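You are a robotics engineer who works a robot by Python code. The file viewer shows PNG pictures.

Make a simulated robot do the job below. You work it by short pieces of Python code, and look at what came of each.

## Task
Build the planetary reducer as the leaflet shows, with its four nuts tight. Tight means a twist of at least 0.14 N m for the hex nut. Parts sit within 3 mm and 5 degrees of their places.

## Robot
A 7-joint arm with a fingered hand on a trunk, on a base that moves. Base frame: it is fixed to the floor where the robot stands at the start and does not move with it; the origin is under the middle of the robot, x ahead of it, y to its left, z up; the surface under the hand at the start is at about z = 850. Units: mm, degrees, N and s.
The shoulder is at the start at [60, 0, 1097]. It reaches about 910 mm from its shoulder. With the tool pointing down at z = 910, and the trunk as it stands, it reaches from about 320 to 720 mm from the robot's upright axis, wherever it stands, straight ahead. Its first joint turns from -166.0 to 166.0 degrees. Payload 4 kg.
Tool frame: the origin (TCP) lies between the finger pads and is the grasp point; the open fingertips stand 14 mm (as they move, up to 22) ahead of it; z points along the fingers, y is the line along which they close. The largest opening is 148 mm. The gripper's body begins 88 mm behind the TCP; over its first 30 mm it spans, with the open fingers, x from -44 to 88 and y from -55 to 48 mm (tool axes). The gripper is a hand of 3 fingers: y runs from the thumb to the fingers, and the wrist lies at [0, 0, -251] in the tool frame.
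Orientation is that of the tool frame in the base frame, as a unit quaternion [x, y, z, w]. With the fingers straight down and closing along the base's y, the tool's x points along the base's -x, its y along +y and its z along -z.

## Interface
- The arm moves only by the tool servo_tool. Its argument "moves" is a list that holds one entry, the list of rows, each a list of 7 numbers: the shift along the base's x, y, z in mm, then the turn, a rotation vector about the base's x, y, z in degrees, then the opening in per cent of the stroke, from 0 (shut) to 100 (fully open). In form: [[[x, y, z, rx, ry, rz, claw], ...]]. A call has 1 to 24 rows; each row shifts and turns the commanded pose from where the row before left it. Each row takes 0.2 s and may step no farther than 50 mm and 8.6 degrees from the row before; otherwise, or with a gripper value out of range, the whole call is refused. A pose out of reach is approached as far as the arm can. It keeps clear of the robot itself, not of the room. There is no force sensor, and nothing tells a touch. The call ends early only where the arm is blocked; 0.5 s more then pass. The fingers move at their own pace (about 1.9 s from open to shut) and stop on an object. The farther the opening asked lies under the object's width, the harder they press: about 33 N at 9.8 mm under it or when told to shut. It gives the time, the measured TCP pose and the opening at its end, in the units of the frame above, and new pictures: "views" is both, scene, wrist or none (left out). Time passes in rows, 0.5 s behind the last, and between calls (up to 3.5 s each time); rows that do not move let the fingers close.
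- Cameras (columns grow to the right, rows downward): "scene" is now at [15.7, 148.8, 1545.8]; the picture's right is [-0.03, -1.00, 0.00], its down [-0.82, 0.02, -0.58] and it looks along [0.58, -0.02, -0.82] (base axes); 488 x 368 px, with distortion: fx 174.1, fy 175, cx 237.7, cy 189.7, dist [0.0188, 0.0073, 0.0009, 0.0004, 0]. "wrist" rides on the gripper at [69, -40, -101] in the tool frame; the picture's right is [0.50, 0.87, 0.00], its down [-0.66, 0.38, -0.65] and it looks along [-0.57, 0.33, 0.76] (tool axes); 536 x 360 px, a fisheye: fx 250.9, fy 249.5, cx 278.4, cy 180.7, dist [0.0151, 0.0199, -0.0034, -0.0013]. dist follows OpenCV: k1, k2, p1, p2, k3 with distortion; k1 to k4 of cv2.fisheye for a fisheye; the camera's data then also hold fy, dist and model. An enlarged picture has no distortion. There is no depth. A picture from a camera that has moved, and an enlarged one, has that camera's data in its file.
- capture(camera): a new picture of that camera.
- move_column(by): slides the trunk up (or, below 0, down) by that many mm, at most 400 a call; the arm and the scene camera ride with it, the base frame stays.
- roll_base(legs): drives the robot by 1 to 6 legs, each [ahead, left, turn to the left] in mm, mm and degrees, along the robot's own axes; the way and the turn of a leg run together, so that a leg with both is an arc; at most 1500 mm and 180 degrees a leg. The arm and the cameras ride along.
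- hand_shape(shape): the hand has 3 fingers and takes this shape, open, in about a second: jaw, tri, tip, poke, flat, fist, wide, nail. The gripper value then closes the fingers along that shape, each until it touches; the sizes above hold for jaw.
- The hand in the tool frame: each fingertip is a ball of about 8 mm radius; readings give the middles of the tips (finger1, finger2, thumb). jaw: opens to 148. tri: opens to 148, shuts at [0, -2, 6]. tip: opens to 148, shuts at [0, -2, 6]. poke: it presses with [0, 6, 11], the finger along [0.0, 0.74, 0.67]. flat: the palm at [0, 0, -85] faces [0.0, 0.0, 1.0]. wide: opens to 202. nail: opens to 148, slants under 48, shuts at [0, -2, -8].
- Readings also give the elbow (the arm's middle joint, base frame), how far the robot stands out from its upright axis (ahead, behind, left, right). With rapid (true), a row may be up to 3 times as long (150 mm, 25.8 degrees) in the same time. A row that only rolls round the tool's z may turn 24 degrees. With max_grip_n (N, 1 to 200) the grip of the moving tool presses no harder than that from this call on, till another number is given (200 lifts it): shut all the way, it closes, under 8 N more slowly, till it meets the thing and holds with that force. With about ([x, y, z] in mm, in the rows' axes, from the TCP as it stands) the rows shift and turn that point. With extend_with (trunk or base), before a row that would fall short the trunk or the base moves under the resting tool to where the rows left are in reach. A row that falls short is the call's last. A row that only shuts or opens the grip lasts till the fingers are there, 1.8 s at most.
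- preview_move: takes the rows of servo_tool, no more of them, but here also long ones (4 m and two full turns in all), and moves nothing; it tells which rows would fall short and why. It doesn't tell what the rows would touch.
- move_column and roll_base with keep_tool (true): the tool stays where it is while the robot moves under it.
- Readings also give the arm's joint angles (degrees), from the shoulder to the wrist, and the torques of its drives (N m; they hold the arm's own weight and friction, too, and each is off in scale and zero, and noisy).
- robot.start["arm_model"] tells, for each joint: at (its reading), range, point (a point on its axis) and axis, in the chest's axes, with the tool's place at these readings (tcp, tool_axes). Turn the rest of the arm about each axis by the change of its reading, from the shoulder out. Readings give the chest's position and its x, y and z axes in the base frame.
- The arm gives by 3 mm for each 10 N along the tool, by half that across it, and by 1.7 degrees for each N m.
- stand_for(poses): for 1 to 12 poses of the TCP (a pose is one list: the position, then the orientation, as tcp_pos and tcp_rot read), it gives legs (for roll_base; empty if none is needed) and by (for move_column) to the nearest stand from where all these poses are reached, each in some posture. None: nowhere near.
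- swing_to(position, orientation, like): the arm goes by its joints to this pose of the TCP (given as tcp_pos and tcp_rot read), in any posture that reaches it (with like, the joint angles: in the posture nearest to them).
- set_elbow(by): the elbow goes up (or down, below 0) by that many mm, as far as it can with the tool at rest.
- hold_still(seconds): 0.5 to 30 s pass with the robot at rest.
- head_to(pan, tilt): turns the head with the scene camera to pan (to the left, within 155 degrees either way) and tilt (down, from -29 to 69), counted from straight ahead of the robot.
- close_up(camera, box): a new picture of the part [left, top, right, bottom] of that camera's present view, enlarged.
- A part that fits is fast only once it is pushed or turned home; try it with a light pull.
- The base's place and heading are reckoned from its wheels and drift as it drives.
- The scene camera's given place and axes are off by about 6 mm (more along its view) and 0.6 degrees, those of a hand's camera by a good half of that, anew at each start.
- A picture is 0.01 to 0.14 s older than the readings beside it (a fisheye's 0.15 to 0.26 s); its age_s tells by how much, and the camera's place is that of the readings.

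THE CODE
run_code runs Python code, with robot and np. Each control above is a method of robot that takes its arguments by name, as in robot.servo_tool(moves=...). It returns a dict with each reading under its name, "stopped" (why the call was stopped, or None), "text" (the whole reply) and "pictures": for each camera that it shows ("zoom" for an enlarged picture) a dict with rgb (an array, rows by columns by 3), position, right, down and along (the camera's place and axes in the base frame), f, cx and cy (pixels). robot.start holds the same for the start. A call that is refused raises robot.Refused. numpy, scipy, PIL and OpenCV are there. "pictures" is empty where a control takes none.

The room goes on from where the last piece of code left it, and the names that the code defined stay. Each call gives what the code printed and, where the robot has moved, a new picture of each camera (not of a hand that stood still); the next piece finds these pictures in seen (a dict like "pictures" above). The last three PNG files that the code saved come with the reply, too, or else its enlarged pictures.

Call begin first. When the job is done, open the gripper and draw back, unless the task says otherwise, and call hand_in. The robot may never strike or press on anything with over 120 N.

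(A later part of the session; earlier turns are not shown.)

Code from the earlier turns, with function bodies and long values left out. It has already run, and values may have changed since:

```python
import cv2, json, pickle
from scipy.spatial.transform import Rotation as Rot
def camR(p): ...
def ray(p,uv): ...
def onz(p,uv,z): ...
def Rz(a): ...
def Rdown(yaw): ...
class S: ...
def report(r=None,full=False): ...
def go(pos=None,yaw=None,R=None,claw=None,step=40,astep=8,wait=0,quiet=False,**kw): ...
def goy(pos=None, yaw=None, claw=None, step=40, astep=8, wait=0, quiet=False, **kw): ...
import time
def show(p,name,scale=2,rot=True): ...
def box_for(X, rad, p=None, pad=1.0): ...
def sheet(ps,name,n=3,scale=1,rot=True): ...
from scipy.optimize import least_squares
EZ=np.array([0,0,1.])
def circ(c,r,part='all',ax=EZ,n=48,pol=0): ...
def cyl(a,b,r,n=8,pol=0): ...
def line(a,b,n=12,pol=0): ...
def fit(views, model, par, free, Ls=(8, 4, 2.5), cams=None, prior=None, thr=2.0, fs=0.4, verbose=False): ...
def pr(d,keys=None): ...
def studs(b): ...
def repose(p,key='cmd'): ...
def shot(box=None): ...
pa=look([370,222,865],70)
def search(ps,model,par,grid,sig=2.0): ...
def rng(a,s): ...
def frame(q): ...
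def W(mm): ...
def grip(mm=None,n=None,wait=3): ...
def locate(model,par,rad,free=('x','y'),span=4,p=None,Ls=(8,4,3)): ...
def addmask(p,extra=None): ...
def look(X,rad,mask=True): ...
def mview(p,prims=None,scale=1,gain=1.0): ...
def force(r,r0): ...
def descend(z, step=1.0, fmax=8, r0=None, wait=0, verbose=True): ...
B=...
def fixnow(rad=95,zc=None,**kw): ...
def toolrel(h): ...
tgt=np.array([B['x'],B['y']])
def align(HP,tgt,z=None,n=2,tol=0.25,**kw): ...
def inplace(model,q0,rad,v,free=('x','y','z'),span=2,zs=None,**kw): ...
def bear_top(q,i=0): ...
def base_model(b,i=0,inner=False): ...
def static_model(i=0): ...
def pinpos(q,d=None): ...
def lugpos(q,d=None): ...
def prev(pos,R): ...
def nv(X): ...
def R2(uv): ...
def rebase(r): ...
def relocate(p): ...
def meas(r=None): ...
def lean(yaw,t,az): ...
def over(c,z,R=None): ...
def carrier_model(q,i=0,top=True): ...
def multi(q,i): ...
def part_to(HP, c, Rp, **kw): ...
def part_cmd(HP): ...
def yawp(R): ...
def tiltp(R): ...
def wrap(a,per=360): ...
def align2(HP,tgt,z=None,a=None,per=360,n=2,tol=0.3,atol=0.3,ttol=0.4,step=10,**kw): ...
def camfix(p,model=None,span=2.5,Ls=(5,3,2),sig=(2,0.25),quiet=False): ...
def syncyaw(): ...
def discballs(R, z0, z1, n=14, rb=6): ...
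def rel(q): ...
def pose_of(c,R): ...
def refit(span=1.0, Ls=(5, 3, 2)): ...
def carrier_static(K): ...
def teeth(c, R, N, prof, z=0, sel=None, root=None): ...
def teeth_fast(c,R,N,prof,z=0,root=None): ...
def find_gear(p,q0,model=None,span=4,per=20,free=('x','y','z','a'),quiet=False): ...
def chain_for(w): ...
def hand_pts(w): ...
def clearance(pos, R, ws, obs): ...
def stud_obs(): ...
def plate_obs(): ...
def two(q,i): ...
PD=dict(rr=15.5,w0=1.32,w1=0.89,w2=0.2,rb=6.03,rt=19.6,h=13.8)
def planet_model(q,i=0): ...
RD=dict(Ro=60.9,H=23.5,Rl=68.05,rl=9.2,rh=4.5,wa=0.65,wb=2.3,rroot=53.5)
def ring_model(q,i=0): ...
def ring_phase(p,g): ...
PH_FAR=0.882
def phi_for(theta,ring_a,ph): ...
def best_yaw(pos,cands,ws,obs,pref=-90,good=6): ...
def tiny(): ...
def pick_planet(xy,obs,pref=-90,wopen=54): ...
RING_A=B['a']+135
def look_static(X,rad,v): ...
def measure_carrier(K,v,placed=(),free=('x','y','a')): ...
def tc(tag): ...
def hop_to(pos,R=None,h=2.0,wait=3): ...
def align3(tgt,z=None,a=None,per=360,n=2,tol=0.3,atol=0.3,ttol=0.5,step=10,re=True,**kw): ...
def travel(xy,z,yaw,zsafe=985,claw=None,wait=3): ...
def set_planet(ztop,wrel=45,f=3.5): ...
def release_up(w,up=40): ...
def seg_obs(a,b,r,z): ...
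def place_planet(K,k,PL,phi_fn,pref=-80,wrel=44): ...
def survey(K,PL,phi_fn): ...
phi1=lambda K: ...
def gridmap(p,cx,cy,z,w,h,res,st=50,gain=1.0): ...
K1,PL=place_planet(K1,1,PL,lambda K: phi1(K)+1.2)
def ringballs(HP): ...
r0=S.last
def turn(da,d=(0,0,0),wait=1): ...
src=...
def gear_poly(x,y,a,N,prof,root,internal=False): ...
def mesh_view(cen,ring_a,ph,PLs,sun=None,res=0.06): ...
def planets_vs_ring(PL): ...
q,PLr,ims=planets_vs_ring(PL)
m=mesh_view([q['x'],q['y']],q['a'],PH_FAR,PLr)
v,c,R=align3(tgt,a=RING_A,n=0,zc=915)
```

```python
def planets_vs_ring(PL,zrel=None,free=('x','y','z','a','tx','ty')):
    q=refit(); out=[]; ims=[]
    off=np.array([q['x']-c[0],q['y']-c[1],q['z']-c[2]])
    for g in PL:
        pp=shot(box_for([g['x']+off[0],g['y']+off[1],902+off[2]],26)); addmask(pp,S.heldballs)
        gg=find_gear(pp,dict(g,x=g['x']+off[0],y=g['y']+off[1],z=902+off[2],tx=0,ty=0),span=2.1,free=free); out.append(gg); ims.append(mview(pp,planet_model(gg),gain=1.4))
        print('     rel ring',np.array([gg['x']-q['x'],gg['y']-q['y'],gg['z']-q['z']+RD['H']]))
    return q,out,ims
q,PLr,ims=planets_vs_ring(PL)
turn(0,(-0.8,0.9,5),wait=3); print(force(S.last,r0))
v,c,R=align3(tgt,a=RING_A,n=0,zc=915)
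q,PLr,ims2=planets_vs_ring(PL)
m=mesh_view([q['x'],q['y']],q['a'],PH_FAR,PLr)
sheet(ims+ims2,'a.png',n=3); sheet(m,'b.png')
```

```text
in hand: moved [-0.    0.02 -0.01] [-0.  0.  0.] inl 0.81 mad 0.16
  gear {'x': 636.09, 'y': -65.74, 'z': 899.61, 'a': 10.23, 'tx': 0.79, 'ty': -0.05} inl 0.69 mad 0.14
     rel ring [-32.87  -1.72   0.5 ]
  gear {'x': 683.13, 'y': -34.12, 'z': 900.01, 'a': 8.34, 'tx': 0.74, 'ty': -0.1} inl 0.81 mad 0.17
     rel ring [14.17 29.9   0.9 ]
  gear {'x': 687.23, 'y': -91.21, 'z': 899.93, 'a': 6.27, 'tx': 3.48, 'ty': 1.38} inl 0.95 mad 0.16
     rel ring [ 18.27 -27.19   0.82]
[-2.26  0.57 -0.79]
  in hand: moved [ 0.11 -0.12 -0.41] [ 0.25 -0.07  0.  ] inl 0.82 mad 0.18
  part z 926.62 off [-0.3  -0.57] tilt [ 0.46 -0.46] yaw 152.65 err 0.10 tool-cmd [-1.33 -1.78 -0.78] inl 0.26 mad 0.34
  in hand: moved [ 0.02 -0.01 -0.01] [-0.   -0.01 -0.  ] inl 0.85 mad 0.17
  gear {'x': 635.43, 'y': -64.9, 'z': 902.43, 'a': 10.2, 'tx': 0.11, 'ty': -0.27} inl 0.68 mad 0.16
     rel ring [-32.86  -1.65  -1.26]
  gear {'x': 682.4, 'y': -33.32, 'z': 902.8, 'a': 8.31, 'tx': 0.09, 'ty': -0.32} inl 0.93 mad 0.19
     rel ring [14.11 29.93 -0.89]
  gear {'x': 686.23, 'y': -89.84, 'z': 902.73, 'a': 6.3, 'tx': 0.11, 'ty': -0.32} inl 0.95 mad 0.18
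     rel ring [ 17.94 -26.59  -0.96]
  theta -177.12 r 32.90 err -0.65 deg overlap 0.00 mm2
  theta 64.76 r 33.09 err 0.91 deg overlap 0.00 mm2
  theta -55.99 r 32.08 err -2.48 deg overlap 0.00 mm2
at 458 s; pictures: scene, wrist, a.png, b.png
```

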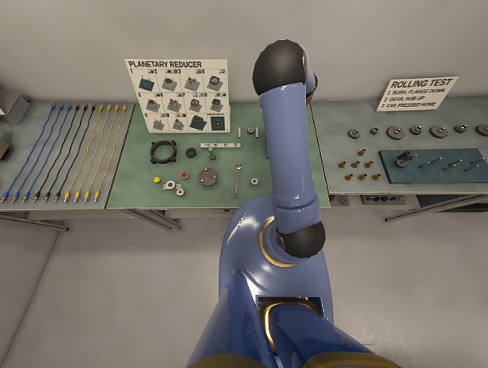

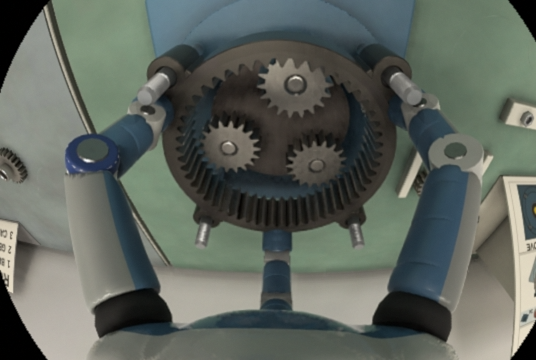

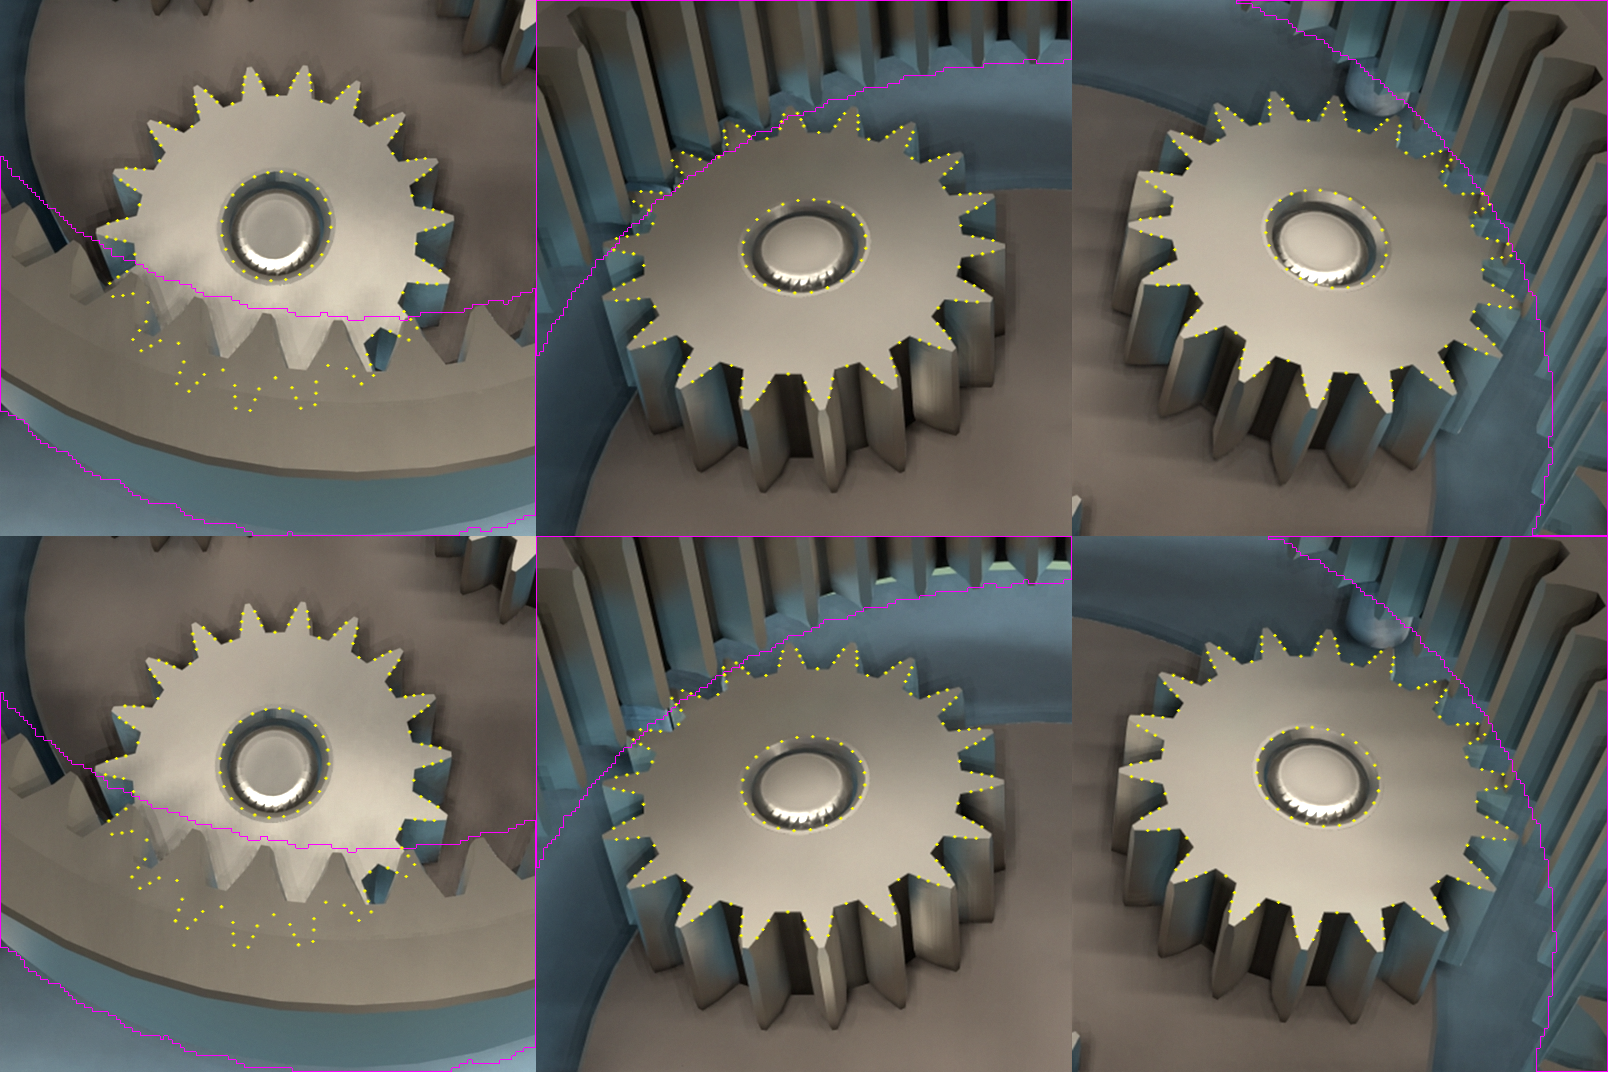

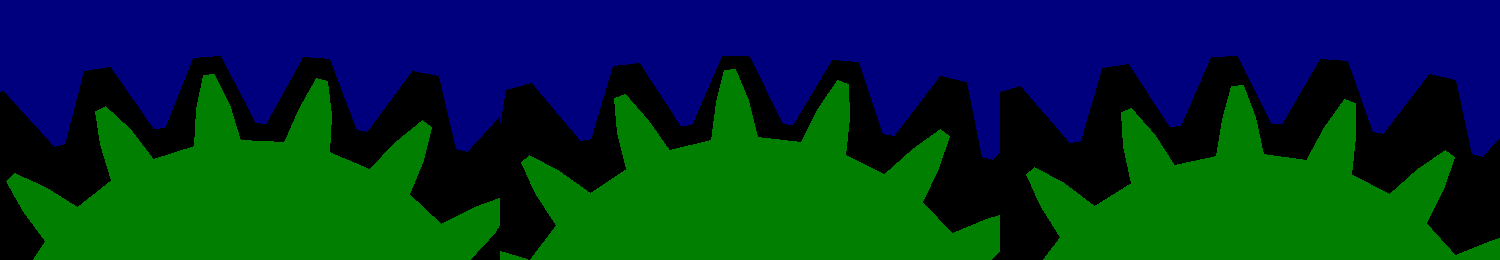

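```python
cc,Rc=part_cmd(S.H['HP']); Rn=Rz(-0.45)@Rc@S.H['HP'][1].T
hop_to(cc+[-1.3,0.3,0]-Rn@S.H['HP'][0],Rn); print(force(S.last,r0))
v,c,R=align3(tgt,a=RING_A,n=0,zc=915)
q,PLr,ims2=planets_vs_ring(PL)
m=mesh_view([q['x'],q['y']],q['a'],PH_FAR,PLr); sheet(m,'b.png')
```

```text
[ 0.19 -1.76  1.29]
  in hand: moved [ 0.13 -0.14 -0.01] [-0.08 -0.07  0.02] inl 0.82 mad 0.16
  part z 927.42 off [-0.55  0.25] tilt [ 0.24 -0.46] yaw 152.57 err 0.02 tool-cmd [-0.42 -1.11  0.04] inl 0.27 mad 0.24
  in hand: moved [ 0.    0.03 -0.03] [0.02 0.03 0.01] inl 0.82 mad 0.15
  gear {'x': 634.64, 'y': -65.27, 'z': 901.5, 'a': 9.82, 'tx': 0.12, 'ty': -0.24} inl 0.69 mad 0.17
     rel ring [-32.48  -2.21  -2.16]
  gear {'x': 681.89, 'y': -33.93, 'z': 901.85, 'a': 7.95, 'tx': 0.16, 'ty': -0.29} inl 0.96 mad 0.14
     rel ring [14.77 29.12 -1.81]
  gear {'x': 685.22, 'y': -90.49, 'z': 901.94, 'a': 5.94, 'tx': 0.19, 'ty': -0.3} inl 0.96 mad 0.17
     rel ring [ 18.1  -27.43  -1.71]
  theta -176.11 r 32.55 err 2.01 deg overlap 0.00 mm2
  theta 63.11 r 32.65 err -1.29 deg overlap 0.00 mm2
  theta -56.58 r 32.87 err -2.74 deg overlap 0.00 mm2
at 459 s; pictures: scene, wrist, b.png
```

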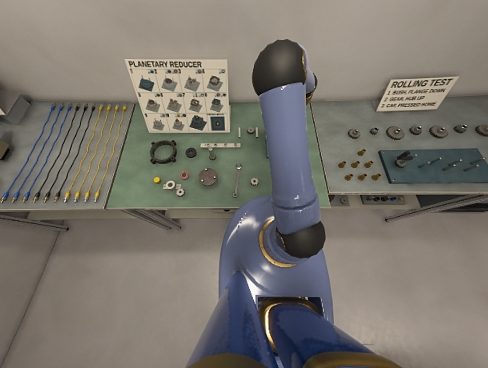

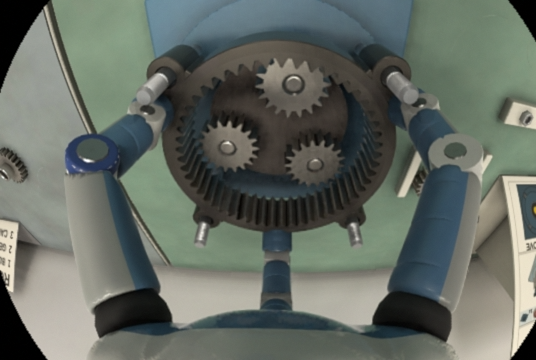

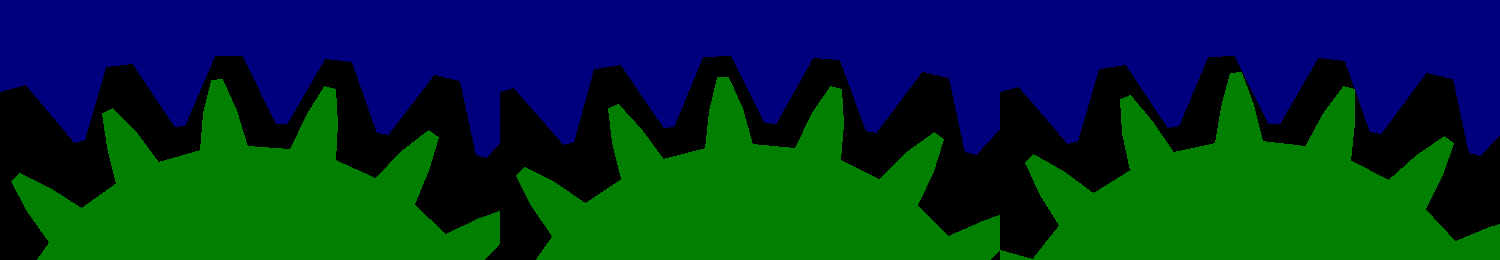

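```python
hop_to(S.pos+[-0.8,-1.5,0]); print(force(S.last,r0))
v,c,R=align3(tgt,a=RING_A,n=0,zc=915)
q,PLr,ims2=planets_vs_ring(PL)
m=mesh_view([q['x'],q['y']],q['a'],PH_FAR,PLr); sheet(m,'b.png')
hit=descend(S.pos[2]-9,1.3,6,r0=r0)
```

```text
[2.25 0.48 1.36]
  in hand: moved [ 0.03  0.11 -0.04] [ 0.09 -0.03 -0.03] inl 0.82 mad 0.17
  part z 927.13 off [-1.29 -0.41] tilt [ 0.44 -0.56] yaw 152.46 err -0.09 tool-cmd [-0.39 -0.4  -0.19] inl 0.25 mad 0.29
  in hand: moved [ 0.02 -0.01 -0.02] [-0.01 -0.01  0.  ] inl 0.83 mad 0.17
  gear {'x': 634.51, 'y': -66.01, 'z': 901.9, 'a': 9.82, 'tx': 0.04, 'ty': -0.21} inl 0.69 mad 0.15
     rel ring [-31.86  -1.55  -1.7 ]
  gear {'x': 681.85, 'y': -34.69, 'z': 901.88, 'a': 7.93, 'tx': 0.03, 'ty': -0.28} inl 0.93 mad 0.15
     rel ring [15.48 29.77 -1.72]
  gear {'x': 685.31, 'y': -91.33, 'z': 901.88, 'a': 5.92, 'tx': 0.04, 'ty': -0.29} inl 0.98 mad 0.18
     rel ring [ 18.94 -26.88  -1.72]
  theta -177.22 r 31.90 err 0.07 deg overlap 0.00 mm2
  theta 62.52 r 33.55 err -2.30 deg overlap 0.04 mm2
  theta -54.82 r 32.88 err 0.55 deg overlap 0.00 mm2
   z 924.7 err [ 1.72 -0.39  0.15] F [2.1 0.5 2. ] w 110.4
   z 923.4 err [ 1.02 -0.59  0.25] F [2.2 0.2 1.5] w 110.4
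   z 922.1 err [1.12 0.11 0.05] F [2.2 0.4 2.3] w 110.4
   z 920.8 err [0.72 0.61 0.35] F [2.1 0.3 1.9] w 110.4
   z 919.5 err [ 1.52 -0.19 -0.05] F [2.2 1.9 1.6] w 110.4
   z 918.2 err [0.82 0.01 1.25] F [2.  1.1 2.4] w 110.4
   z 917.0 err [ 1.62  0.81 -0.45] F [2.  0.9 2.2] w 110.4
at 466 s; pictures: scene, wrist, b.png
```

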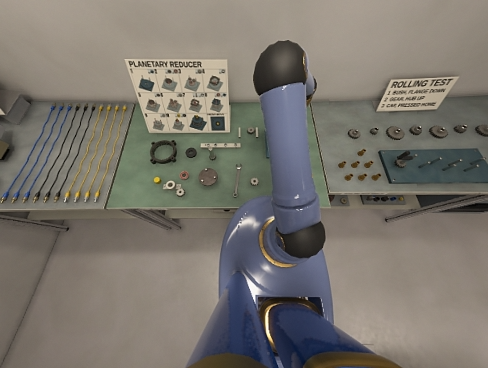

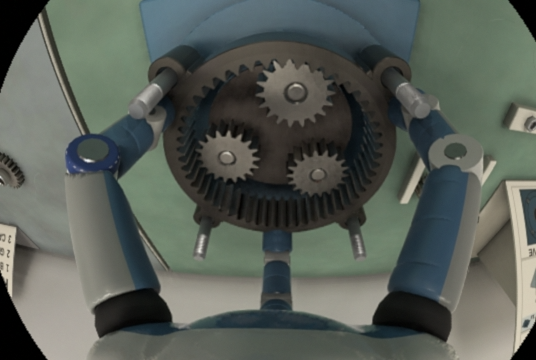

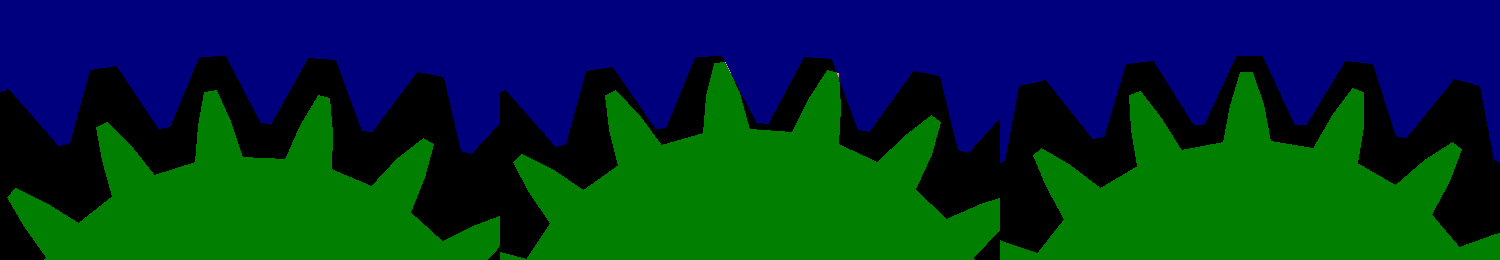

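```python
go(S.pos+[0.7,0.3,-2],quiet=True)
hit=descend(899,2.0,6.5,r0=r0)
go(wait=2,quiet=True)
v,c,R=align3(tgt,a=RING_A,n=0,zc=915); tiny()
```

```text
z 913.0 err [ 0.62 -0.19  0.15] F [1.1 0.3 0.6] w 110.4
   z 911.0 err [-0.08  0.11  1.05] F [0.1 0.2 0.6] w 110.4
   z 909.0 err [ 0.42 -0.79  1.75] F [1.  0.2 0.5] w 110.4
   z 907.0 err [-0.18  0.71  0.95] F [ 0.6  0.5 -0.5] w 110.4
   z 905.0 err [-0.48 -1.19  1.05] F [1.5 0.4 1. ] w 110.4
   z 903.0 err [ 0.92 -1.69  0.95] F [1.8 0.5 2.6] w 110.4
   z 901.0 err [1.32 0.91 2.45] F [0.7 1.8 7.8] w 110.4
  in hand: moved [ 0.24  0.3  -0.11] [-0.11  0.2   0.03] inl 0.80 mad 0.17
  part z 904.04 off [-0.97 -0.45] tilt [ 0.11 -0.11] yaw 152.88 err 0.33 tool-cmd [-1.03 -1.03  1.85] inl 0.25 mad 0.17
at 472 s; pictures: scene, wrist, z.png
```

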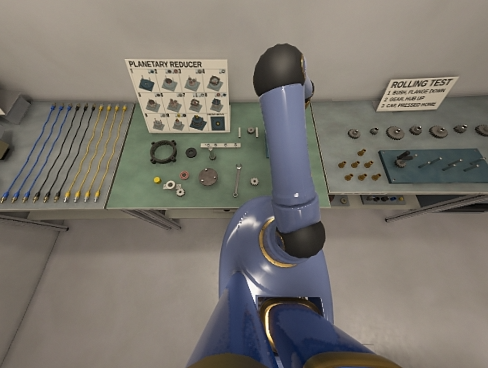

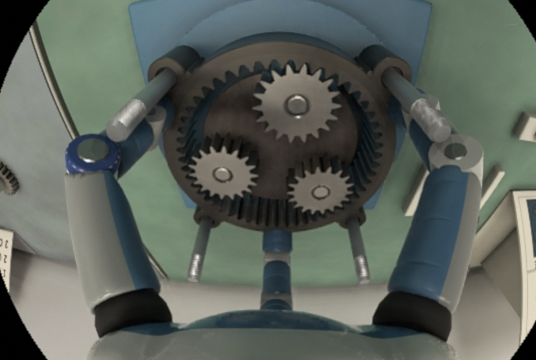

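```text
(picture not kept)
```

```python
go(S.pos+[0,0,1],quiet=True)
grip(134); r0=S.last
go(S.pos+[0,0,10],step=5,quiet=True); print(force(S.last,r0)); go(S.pos+[0,0,75],step=15,quiet=True); S.heldballs=None
goy([B['x']-12,B['y']-4,988],yaw=-12.45,claw=100,wait=5)
def base_model(b,i=0,z0=None):
    z0=S.ztop if z0 is None else z0
    c=lambda z: [b['x'],b['y'],z]
    M=[circ(c(b['zd']),b['Rd'],(-115,115),n=70)]
    a=np.radians(b['a']); ex=np.array([np.cos(a),np.sin(a),0]); ey=np.array([-np.sin(a),np.cos(a),0])
    for s in studs(b):
        if z0<b['zt']-20: M+=[cyl([*s,z0+3],[*s,b['zt']-15],b['rs'],n=10)]
        M+=[circ([*s,b['zt']],b['rt'],n=14),cyl([*s,max(z0+2,b['zt']-12)],[*s,b['zt']-2],b['rs']-0.05,n=6)]
    return M
S.ztop=903
v=fixnow()
p=look_static([B['x'],B['y'],900],82,v)
RG1,_=locate(ring_model,dict(x=B['x'],y=B['y'],z=902.6,a=RING_A,ph=PH_FAR,tx=0,ty=0),0,free=('x','y','z','a','tx','ty'),p=p,span=1,Ls=(4,3,2))
PL=[find_gear(p,dict(g,z=902,tx=0,ty=0),span=1.4) for g in PL]
show(mview(v,static_model()+ring_model(RG1),gain=1.3),'a.png',1.7)
```

```text
grip w 133.7 [[65.1, 37.6, 5.9], [-65.4, 38.0, 5.9], [-0.1, -74.7, 6.0]] stop None
[ 0.38 -0.07 -1.14]
t=480 cmd [655.25 -68.44 988.  ] yaw -12.4 | err [ 0.71 -0.04 -1.3 ] [-0.2   0.25 -0.07] | w 147.2 | stop None
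  camfix: tool-cmd [-0.26 -0.38 -0.96] [-0.14  0.11 -0.17] inl 0.85 mad 0.21
  locate {'x': 666.39, 'y': -64.64, 'z': 904.66, 'a': 152.67, 'tx': -0.03, 'ty': 0.17} inl 0.85 mad 0.16
  gear {'x': 634.27, 'y': -66.45, 'z': 902.8, 'a': 10.1} inl 1.00 mad 0.14
  gear {'x': 680.69, 'y': -35.27, 'z': 903.49, 'a': 8.28} inl 1.00 mad 0.15
  gear {'x': 684.55, 'y': -91.22, 'z': 903.41, 'a': 6.54} inl 1.00 mad 0.16
at 480 s; pictures: scene, wrist, a.png
```

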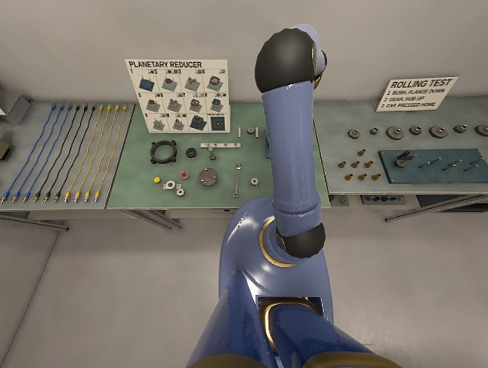

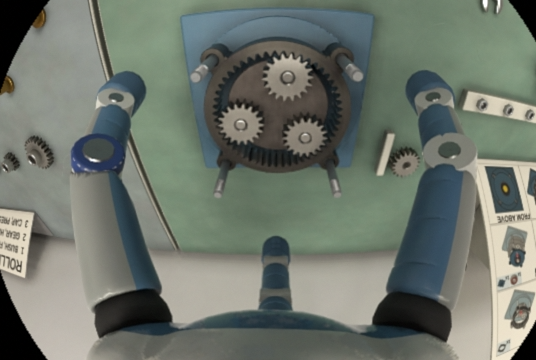

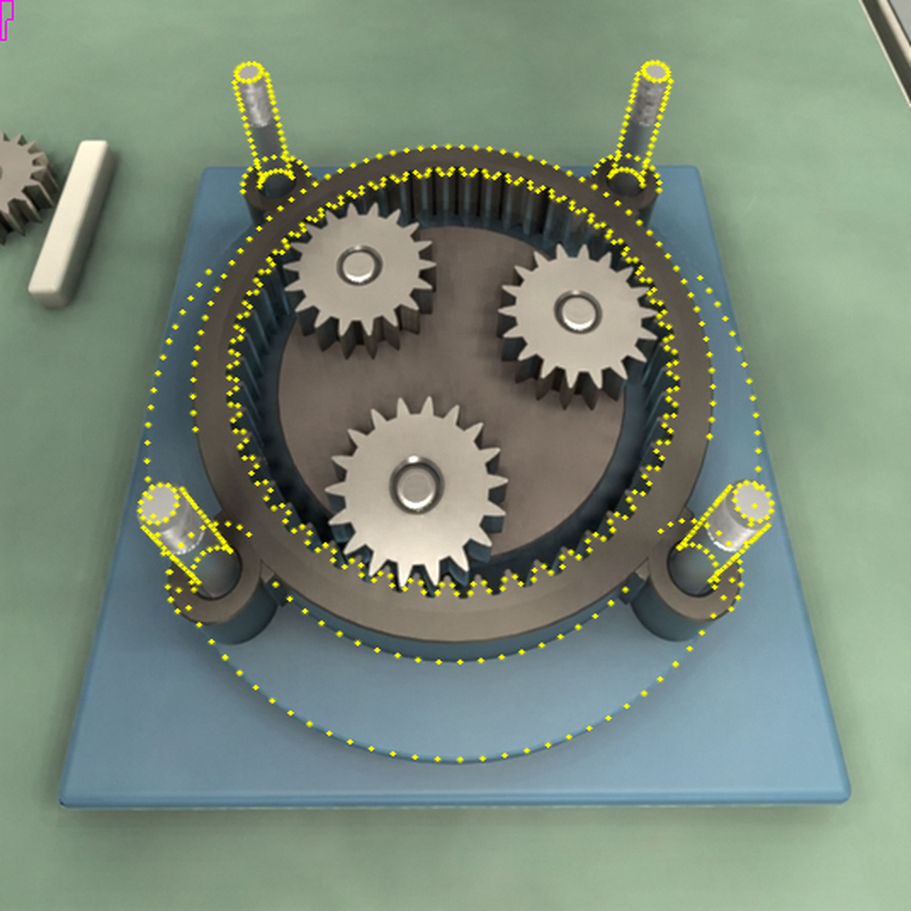

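```python
MV=[v]
for yaw,d,z in ((-100,40,985),(-190,15,990),(-275,45,1000)):
    a=np.radians(yaw+30); goy([B['x']-d*np.cos(a),B['y']-d*np.sin(a),z],yaw=yaw,wait=4,quiet=True); MV.append(fixnow(rad=105))
B.update(w=85.1,zp=862.1)
def plate_lines(b,cam):
    a=np.radians(b['a']); ex=np.array([np.cos(a),np.sin(a),0]); ey=np.array([-np.sin(a),np.cos(a),0]); c=np.array([b['x'],b['y'],0]); M=[]
    for d,e in ((ex,ey),(-ex,ey),(ey,ex),(-ey,ex)):
        if (cam-c)@d<b['w']-8:
            for sg in (1,-1): M.append(line(c+d*b['w']+e*sg*42+EZ*b['zp'],c+d*b['w']+e*sg*80+EZ*b['zp'],10))
    return M
def scaled(M,c,s):
    out=[]
    for m in M:
        m=dict(m)
        for k in ('c','a','b','P'):
            if k in m: m[k]=c+(m[k]-c)*s
        if 'r' in m: m['r']=m['r']*s
        out.append(m)
    return out
def allm(q,i):
    b=dict(B,w=q['w'],zp=q['zp']); M=base_model(b)+plate_lines(b,MV[i]['position'])
    r=dict(x=q['rx'],y=q['ry'],z=q['rz'],a=q['ra'],ph=PH_FAR,Ro=q['Ro'],H=q['H'],rl=q['rl'],rh=q['rh']); m=ring_model(r); M+=m[:-1]+scaled(m[-1:],frame(r)[0],q['rs'])
    for k in range(3):
        g=dict(x=q['x%d'%k],y=q['y%d'%k],z=q['z%d'%k],a=q['a%d'%k]); M+=scaled(planet_model(g),frame(g)[0],q['ps'])
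    return M
par=dict(w=85.1,zp=862.1,rx=666.9,ry=-64.6,rz=903.3,ra=152.67,Ro=RD['Ro']*1.005,H=RD['H'],rl=RD['rl'],rh=RD['rh'],rs=1.005,ps=1.005)
for k,g in enumerate(PL): par.update({'x%d'%k:g['x']+.3,'y%d'%k:g['y'],'z%d'%k:902.2,'a%d'%k:g['a']})
t0=time.time()
par,MV2,info=fit(MV,allm,par,list(par),Ls=(3,2),cams=(1,0.15)); print({k:round(float(x),3) for k,x in par.items()}); print(info['inl'],info['mad'],time.time()-t0)
for p in MV2: t,R=p['cmd']; print(R.T@(p['position']-t),Rot.from_matrix(R.T@camR(p)@S.cR.T).as_rotvec(degrees=True))
show(mview(MV2[1],allm(par,1),gain=1.3),'a.png',1.7)
```

```text
camfix: tool-cmd [-0.77 -0.91 -0.72] [-0.22  0.18 -0.16] inl 0.88 mad 0.18
  camfix: tool-cmd [-1.49 -1.2  -1.36] [ 0.08  0.03 -0.03] inl 0.85 mad 0.21
  camfix: tool-cmd [-1.54 -1.21 -1.27] [ 0.07 -0.16 -0.15] inl 0.91 mad 0.21
{'w': 84.431, 'zp': 862.852, 'rx': 666.744, 'ry': -64.537, 'rz': 903.743, 'ra': 152.657, 'Ro': 60.907, 'H': 23.797, 'rl': 9.333, 'rh': 4.619, 'rs': 1.003, 'ps': 1.011, 'x0': 634.51, 'y0': -66.325, 'z0': 901.815, 'a0': 10.099, 'x1': 681.527, 'y1': -34.779, 'z1': 901.831, 'a1': 8.267, 'x2': 685.405, 'y2': -91.265, 'z2': 901.802, 'a2': 6.529}
[0.9163732394366197, 0.903169014084507, 0.8811619718309859, 0.914612676056338] [0.16047495349795646, 0.16907448256534358, 0.1970942520261725, 0.17620289837849243] 38.777297019958496
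[  66.67  -36.55 -102.21] [0.14 0.05 0.18]
[  65.92  -36.94 -102.02] [ 0.04 -0.24  0.17]
[  65.03  -34.7  -101.8 ] [0.16 0.03 0.03]
[  68.15  -34.41 -101.73] [ 0.24 -0.14  0.16]
at 489 s; pictures: scene, wrist, a.png
```

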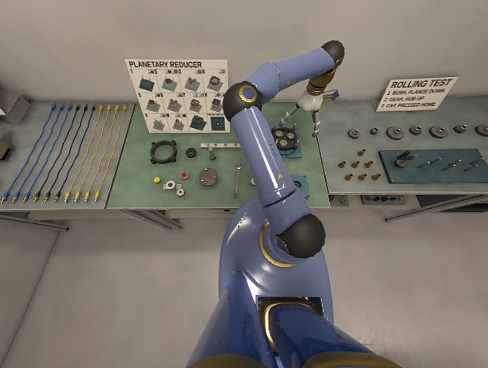

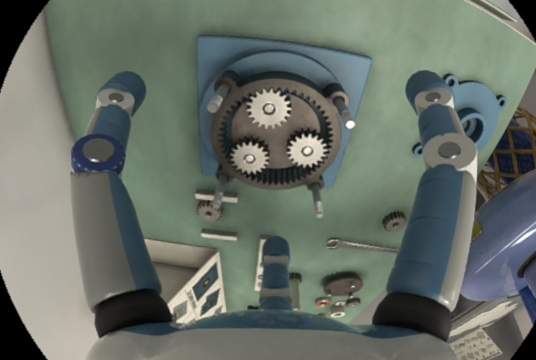

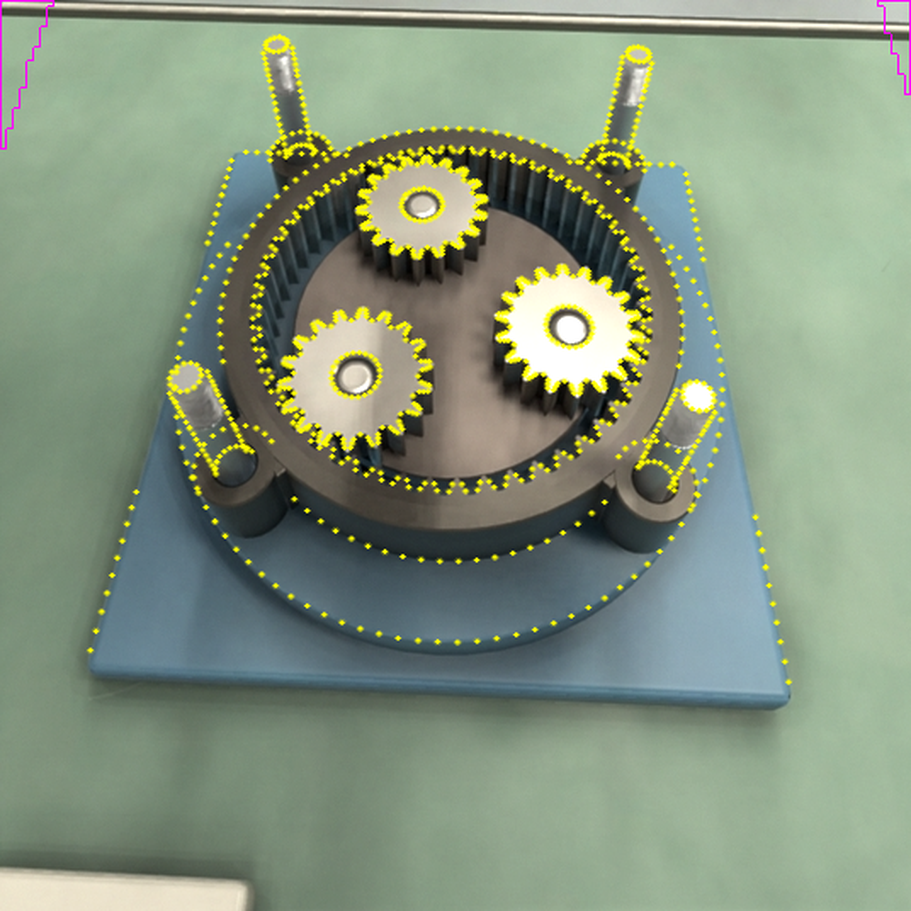

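```python
B.update(w=84.43,zp=862.85); RD.update(Ro=60.9,H=23.8,rl=9.33,rh=4.62)
PD.update(rr=15.5*1.011,rb=6.03*1.011); PD_c=np.polyfit(np.array([15.7,17.66,19.62])*1.011,np.array([1.37,0.98,0.34])*1.011,2)
RG1=dict(x=par['rx'],y=par['ry'],z=par['rz'],a=par['ra'],ph=PH_FAR)
PL1=[dict(x=par['x%d'%k],y=par['y%d'%k],z=par['z%d'%k],a=par['a%d'%k]) for k in range(3)]
def static_model(i=0):
    return base_model(B)+plate_lines(B,S.pos+S.R@S.ct)+S.extra()
S.extra=lambda: ring_model(RG1)[:2]
pa2=repose(pa)
tops=[(529,453),(437,344),(844,371)]
P=onz(pa2,R2(tops),886.4); c=P.mean(0); print(P,np.linalg.norm(P-c,axis=1))
K2=dict(x=c[0],y=c[1],z=873,a=np.degrees(np.arctan2(*(P[0]-c)[[1,0]])),tx=0,ty=0)
K2=search(pa2,carrier_model,K2,dict(y=rng(12,2),z=rng(3,0.5),x=rng(3,1)),2.0)
K2,_,info=fit([pa2],carrier_model,K2,['x','y','z','a','tx'],Ls=(8,5,3,2)); pr(K2); print(info['inl'])
c,R=frame(K2)
tips=[(563,676),(609,680),(654,676),(690,664),(522,668)]
for uv in tips:
    d=ray(pa2,R2(uv))[0]; o=pa2['position']-c; a_=d[:2]@d[:2]; b_=2*o[:2]@d[:2]; t=(-b_-np.sqrt(b_*b_-4*a_*(o[:2]@o[:2]-16.7**2)))/(2*a_); X=R.T@(o+t*d); print(X,np.degrees(np.arctan2(X[1],X[0]))%24)
M=carrier_model(K2)+[line(c+R@Rz(24*k)@[16.7,0,-12],c+R@Rz(24*k)@[16.7,0,-22],5) for k in range(15)]
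show(mview(pa2,M,2,gain=2.0)[300:750,220:860],'a.png',1.6)
```

```text
[[377.8  197.78 886.4 ]
 [344.64 246.65 886.4 ]
 [402.76 251.07 886.4 ]] [34.16 33.84 33.72]
{'x': 378.17, 'y': 223.32, 'z': 875.3, 'a': -85.8, 'tx': 0.69, 'ty': 0.0}
[0.8737864077669902]
[ 16.93  -0.79 -20.71] 21.31244389223893
[ 16.11   5.22 -20.99] 17.959747471018847
[ 13.21  10.51 -20.95] 14.513749957588288
[  8.92  14.25 -20.42] 9.94567064979222
[ 15.48  -6.86 -20.66] 0.09169676380520286
at 489 s; pictures: a.png
```

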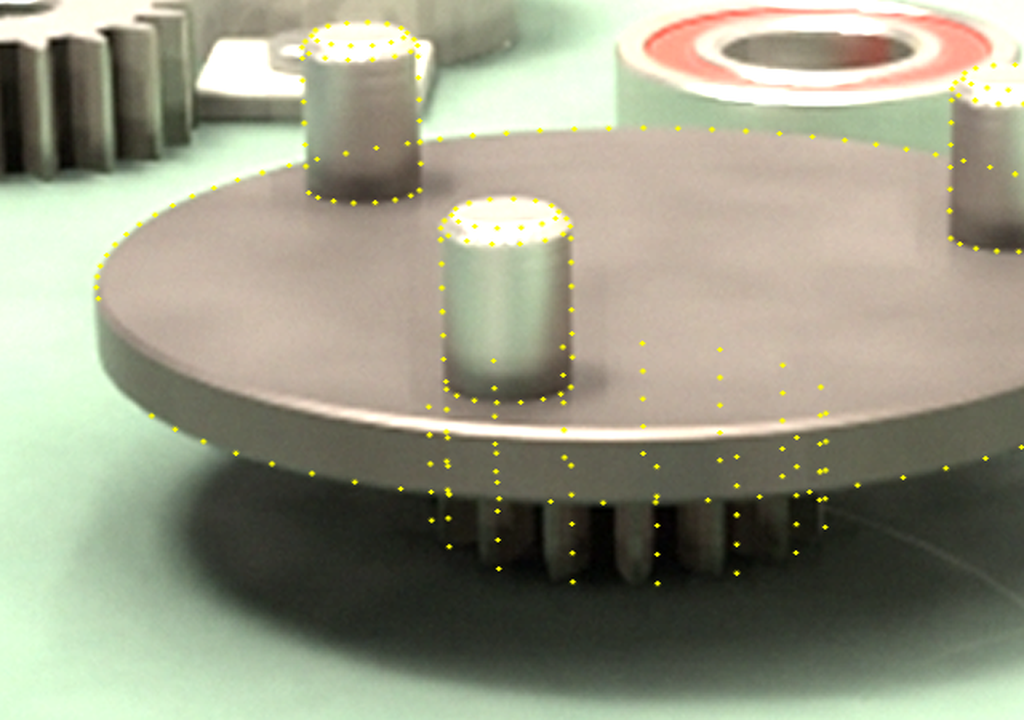

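```python
goy([600,-60,1060],yaw=-150,quiet=True); goy([600,-60,1060],yaw=-12.45,quiet=True)
r=robot.roll_base(legs=[[-44,0,0],[0,126,0]]); rebase(r); print(nv(np.array([r['robot x, y, heading'][:2]+[0]])),r['stands out'])
goy([650,-70,1000],yaw=-12.45,wait=4); report(full=True)
p=look([B['x'],B['y'],890],110)
def relocate(p):
    M=lambda q,i:base_model(q)+plate_lines(q,p['position'])
    q=search(p,M,B,dict(x=rng(12,1.5),y=rng(12,1.5)),3.0)
    q=search(p,M,q,dict(x=rng(2,.5),y=rng(2,.5),a=rng(1.2,0.3)),1.5)
    q,_,info=fit([p],M,q,['x','y','a'],Ls=(5,3,2),cams=(0.7,0.1)); pr(q,'xya'); print(info['inl']); return q
q=relocate(p); d=np.array([B['x']-q['x'],B['y']-q['y'],0]); S.off=S.off+d; S.pos=S.pos+d
v=fixnow()
travel([400,330],1080,-12.45,claw=100,wait=4)
pv=shot([100,0,460,300]); show(gridmap(pv,420,340,860,420,380,0.45),'a.png',1,False)
```

```text
rebased [ 519.46   44.52 1059.9 ] -12.63 robot [44.4, -54.4, 17.8] chest [45.1, -51.1, 1153.0] stop None
[[ 25.93 -65.26   0.  ]] [572.0, 341.0, 328.0, 309.0]
t=501 cmd [ 650.  -70. 1000.] yaw -12.4 | err [ 0.56  0.12 -0.5 ] [-0.09  0.24 -0.18] | w 147.2 | stop None
t=501 cmd [ 650.  -70. 1000.] yaw -12.4 | err [ 0.56  0.12 -0.5 ] [-0.09  0.24 -0.18] | w 147.2 | stop None
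  q [-3.1, 48.0, -41.2, 78.6, 32.5, 65.6, -101.7] tau [-0.16, -17.66, -3.96, -4.93, 0.1, -0.02, 0.04] elbow [360.9, 37.8, 1355.1] chest [45.8, -51.3, 1151.7] 
  tips [[70.7, 40.6, 5.4], [-71.9, 41.8, 5.7], [0.9, -82.0, 5.8]]
{'x': 667.01, 'y': -62.88, 'a': 17.86}
[0.8471337579617835]
  camfix: tool-cmd [-0.26  0.16 -0.78] [ 0.07  0.09 -0.32] inl 0.86 mad 0.18
at 505 s; pictures: scene, wrist, a.png
```

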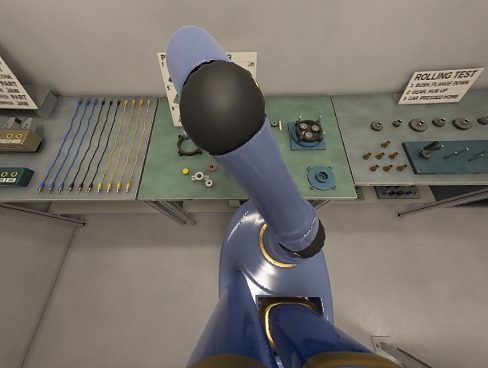

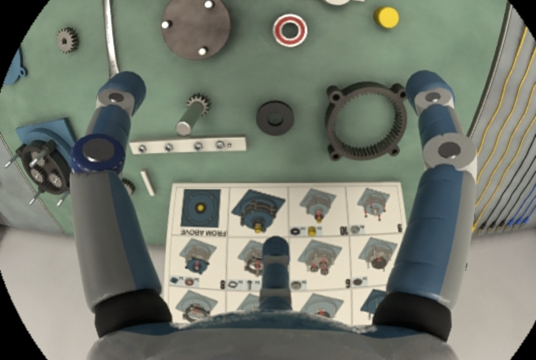

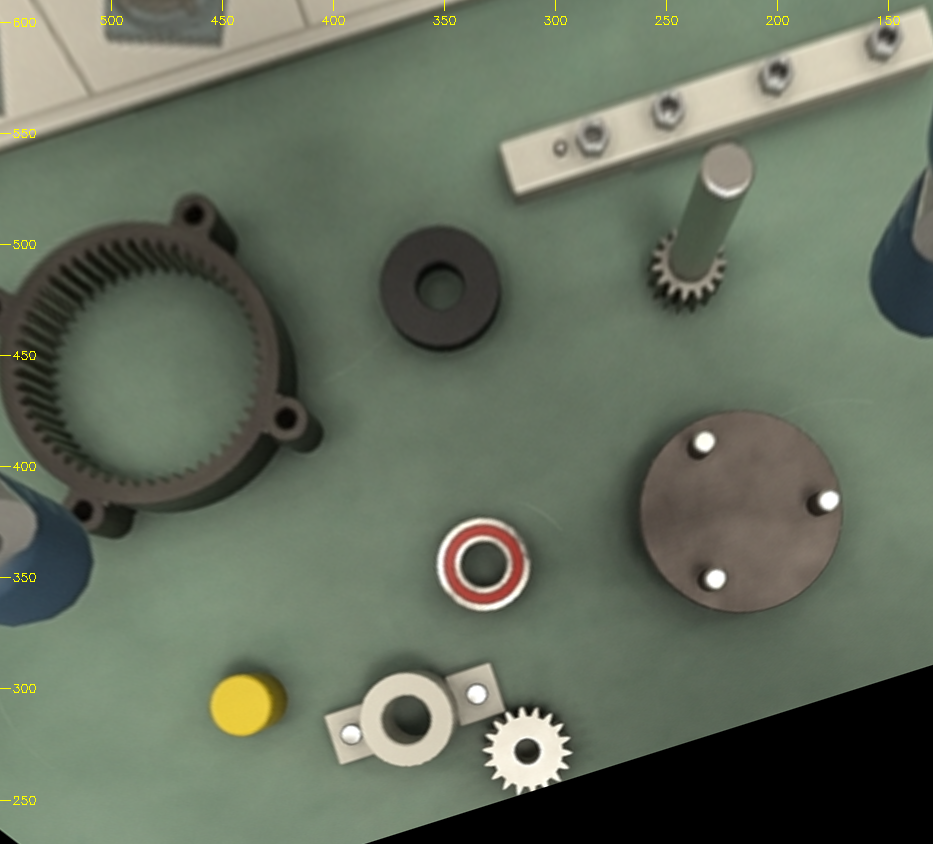

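```python
SUNOBS=[(487,241,11,945),(487,241,17,868)]
OTHERS=[(355,332,21,863),(480,351,27,860),(286,366,21,880),(272,313,19.8,865),(293,440,14,876),(443,480,61,875)]
yp=-42.45+5.6
print(clearance([379,221,875],Rdown(yp),[88,108],SUNOBS+OTHERS))
travel([379,221],915,yp,zsafe=1000,claw=W(108))
c1,p=locate(carrier_model,dict(x=379,y=221,z=872.6,a=-85.8),60,free=('x','y','z','a'),span=6)
go(over(c1,890),step=12,quiet=True); go(over(c1,877),step=6,wait=3,quiet=True)
c2,p=locate(carrier_model,c1,60,free=('x','y','z','a'))
assert np.hypot(c2['x']-c1['x'],c2['y']-c1['y'])<3
hop_to(over(c2,c2['z']+2.8)); r0=S.last
grip(96); grip(None,15)
go(S.pos+[0,0,6],step=3,wait=1,quiet=True); go(S.pos+[0,0,24],step=8,wait=3); print(force(S.last,r0))
S.H=dict(model=carrier_model,rad=60,free=('x','y','z','a','tx','ty'),HP=toolrel(dict(x=0,y=0,z=-2,a=c2['a'])))
q=refit(span=2.5); pr(q)
show(mview(S.H['p'],carrier_model(q),gain=1.4),'a.png',1)
```

```text
(21.1, (np.int64(355), np.int64(332)))
  locate {'x': 377.47, 'y': 220.89, 'z': 872.19, 'a': -85.26} inl 0.78 mad 0.27
  locate {'x': 376.36, 'y': 219.74, 'z': 871.71, 'a': -85.29} inl 0.79 mad 0.27
  grip w 97.1 [[48.2, 27.8, 5.6], [-49.1, 28.1, 6.2], [-0.1, -55.9, 6.0]] stop None
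  grip w 80.1 [[42.1, 23.4, 6.3], [-42.8, 23.4, 5.7], [-0.2, -48.0, 5.7]] stop None
t=517 cmd [376.3  219.41 904.51] yaw -36.9 | err [0.6  0.44 1.59] [-0.11  0.04 -0.13] | w 80.0 | stop None
[-0.35 -0.13 -2.75]
  in hand: moved [ 0.39  0.44 -0.52] [ 0.25 -0.05 -0.09] inl 0.84 mad 0.20
{'x': 376.69, 'y': 219.86, 'z': 901.99, 'a': -85.38, 'tx': 0.25, 'ty': -0.05}
at 517 s; pictures: scene, wrist, a.png
```

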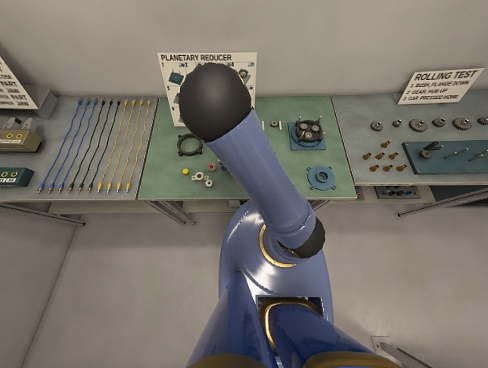

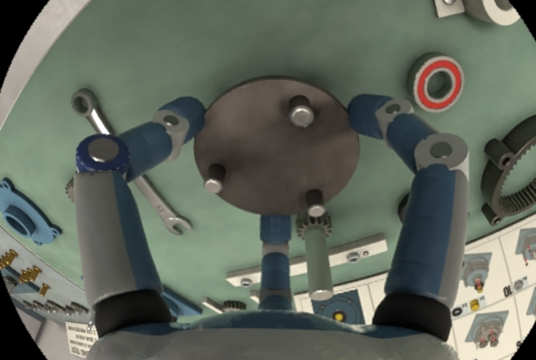

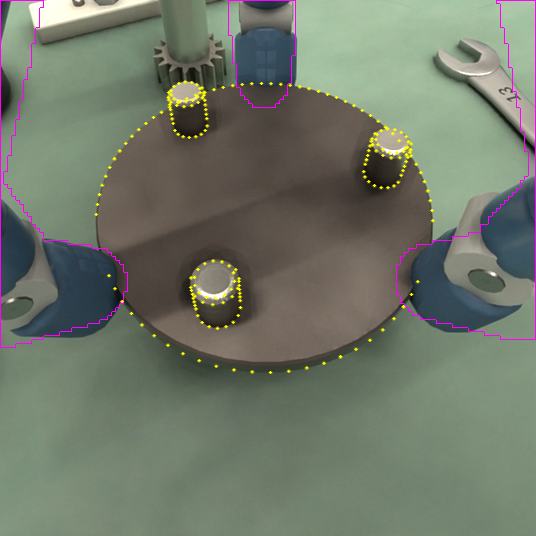

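```python
src=r'''
def sun_errs(s,sig,PL):
    out=[];rs=[]
    for g in PL:
        d=np.array([g['x']-s[0],g['y']-s[1]]); th=np.degrees(np.arctan2(d[1],d[0])); out.append(wrap(sig+12-(2.2*th-1.2*g['a']),24)); rs.append(np.linalg.norm(d))
    return np.array(out),np.array(rs)
def best_sun(PL):
    c=np.mean([[g['x'],g['y']] for g in PL],0); s0=min(np.arange(0,24,1.),key=lambda s:(sun_errs(c,s,PL)[0]**2).sum())
    def f(x):
        e,r=sun_errs(x[:2],x[2],PL); return np.r_[e*0.262,(r-33)*1.0]
    x=least_squares(f,[c[0],c[1],s0]).x; print('  sun at',x,'errs',*sun_errs(x[:2],x[2],PL)); return x
def carrierballs(HP):
    D=discballs(44,1,5); D[:,:3]=HP[0]+(D[:,:3]*[1,1,-1])@HP[1].T
    return np.vstack([D,[[*(HP[0]+HP[1]@[33*np.cos(t),33*np.sin(t),h]),7] for t in (0,2.094,4.189) for h in (5,11)],[[*(HP[0]+HP[1]@[0,0,-15]),18]]])
'''
open('vis.py','a').write(src); exec(src)
S.heldballs=carrierballs(S.H['HP'])
travel([B['x']+20,B['y']-5],1000,-42.45,zsafe=1000)
v=fixnow()
p=look_static([B['x'],B['y'],900],62,v)
PLn=[find_gear(p,g,span=0.7,free=('x','y','a')) for g in PL1]
sx=best_sun(PLn); sx0=best_sun(PL1)
a_t=(sx[2]-18)%24; print(a_t)
goy([sx[0],sx[1],990],quiet=True)
v,c,R=align3(sx,z=940,a=a_t,per=24,n=1)
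v,c,R=align3(sx,z=927,a=a_t,per=24,n=3,tol=0.25)
print(S.yaw)
sheet([mview(p,sum([planet_model(g) for g in PLn],[])),mview(v,static_model())],'a.png',scale=1.2)
```

```text
camfix: tool-cmd [-2.17  2.73 -0.26] [ 0.13  0.11 -0.02] inl 0.38 mad 0.30
  gear {'x': 634.52, 'y': -66.31, 'a': 10.12} inl 1.00 mad 0.18
  gear {'x': 681.55, 'y': -34.77, 'a': 8.28} inl 0.45 mad 0.13
  gear {'x': 684.71, 'y': -91.97, 'a': 6.53} inl 0.00 mad 9.00
  sun at [667.06 -64.05  21.32] errs [ 0.75 -0.85  0.1 ] [32.63 32.67 33.02]
  sun at [667.29 -63.83  22.61] errs [ 1.15 -0.02 -1.13] [32.87 32.35 32.88]
3.3172667260385182
  in hand: moved [ 1.26  1.13 -0.55] [-0.08  0.37  0.08] inl 0.82 mad 0.19
  part z 938.83 off [0.19 3.56] tilt [0.28 0.43] yaw -90.89 err 1.79 tool-cmd [-1.5   2.02 -0.62] inl 0.45 mad 0.23
  part z 938.97 off [ 0.53 -0.15] tilt [0.05 0.1 ] yaw -92.71 err -0.02 tool-cmd [-0.96  1.87 -0.48] inl 0.44 mad 0.35
  in hand: moved [ 0.13  0.11 -0.07] [-0.09 -0.02 -0.14] inl 0.84 mad 0.20
  part z 926.64 off [ 0.36 -0.32] tilt [-0.08  0.06] yaw -92.85 err -0.17 tool-cmd [-1.26  1.59 -0.28] inl 0.42 mad 0.34
  part z 926.65 off [-0.21  0.6 ] tilt [-0.01 -0.13] yaw -92.83 err -0.14 tool-cmd [-1.49  2.2  -0.29] inl 0.41 mad 0.27
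  part z 926.54 off [ 0.57 -0.36] tilt [-0.06  0.01] yaw -92.83 err -0.15 tool-cmd [-0.92  1.84 -0.39] inl 0.42 mad 0.27
  part z 926.12 off [-0.61  0.38] tilt [-0.05 -0.1 ] yaw -92.31 err 0.37 tool-cmd [-1.52  2.21 -0.81] inl 0.41 mad 0.27
-43.7825908517696
at 531 s; pictures: scene, wrist, a.png
```

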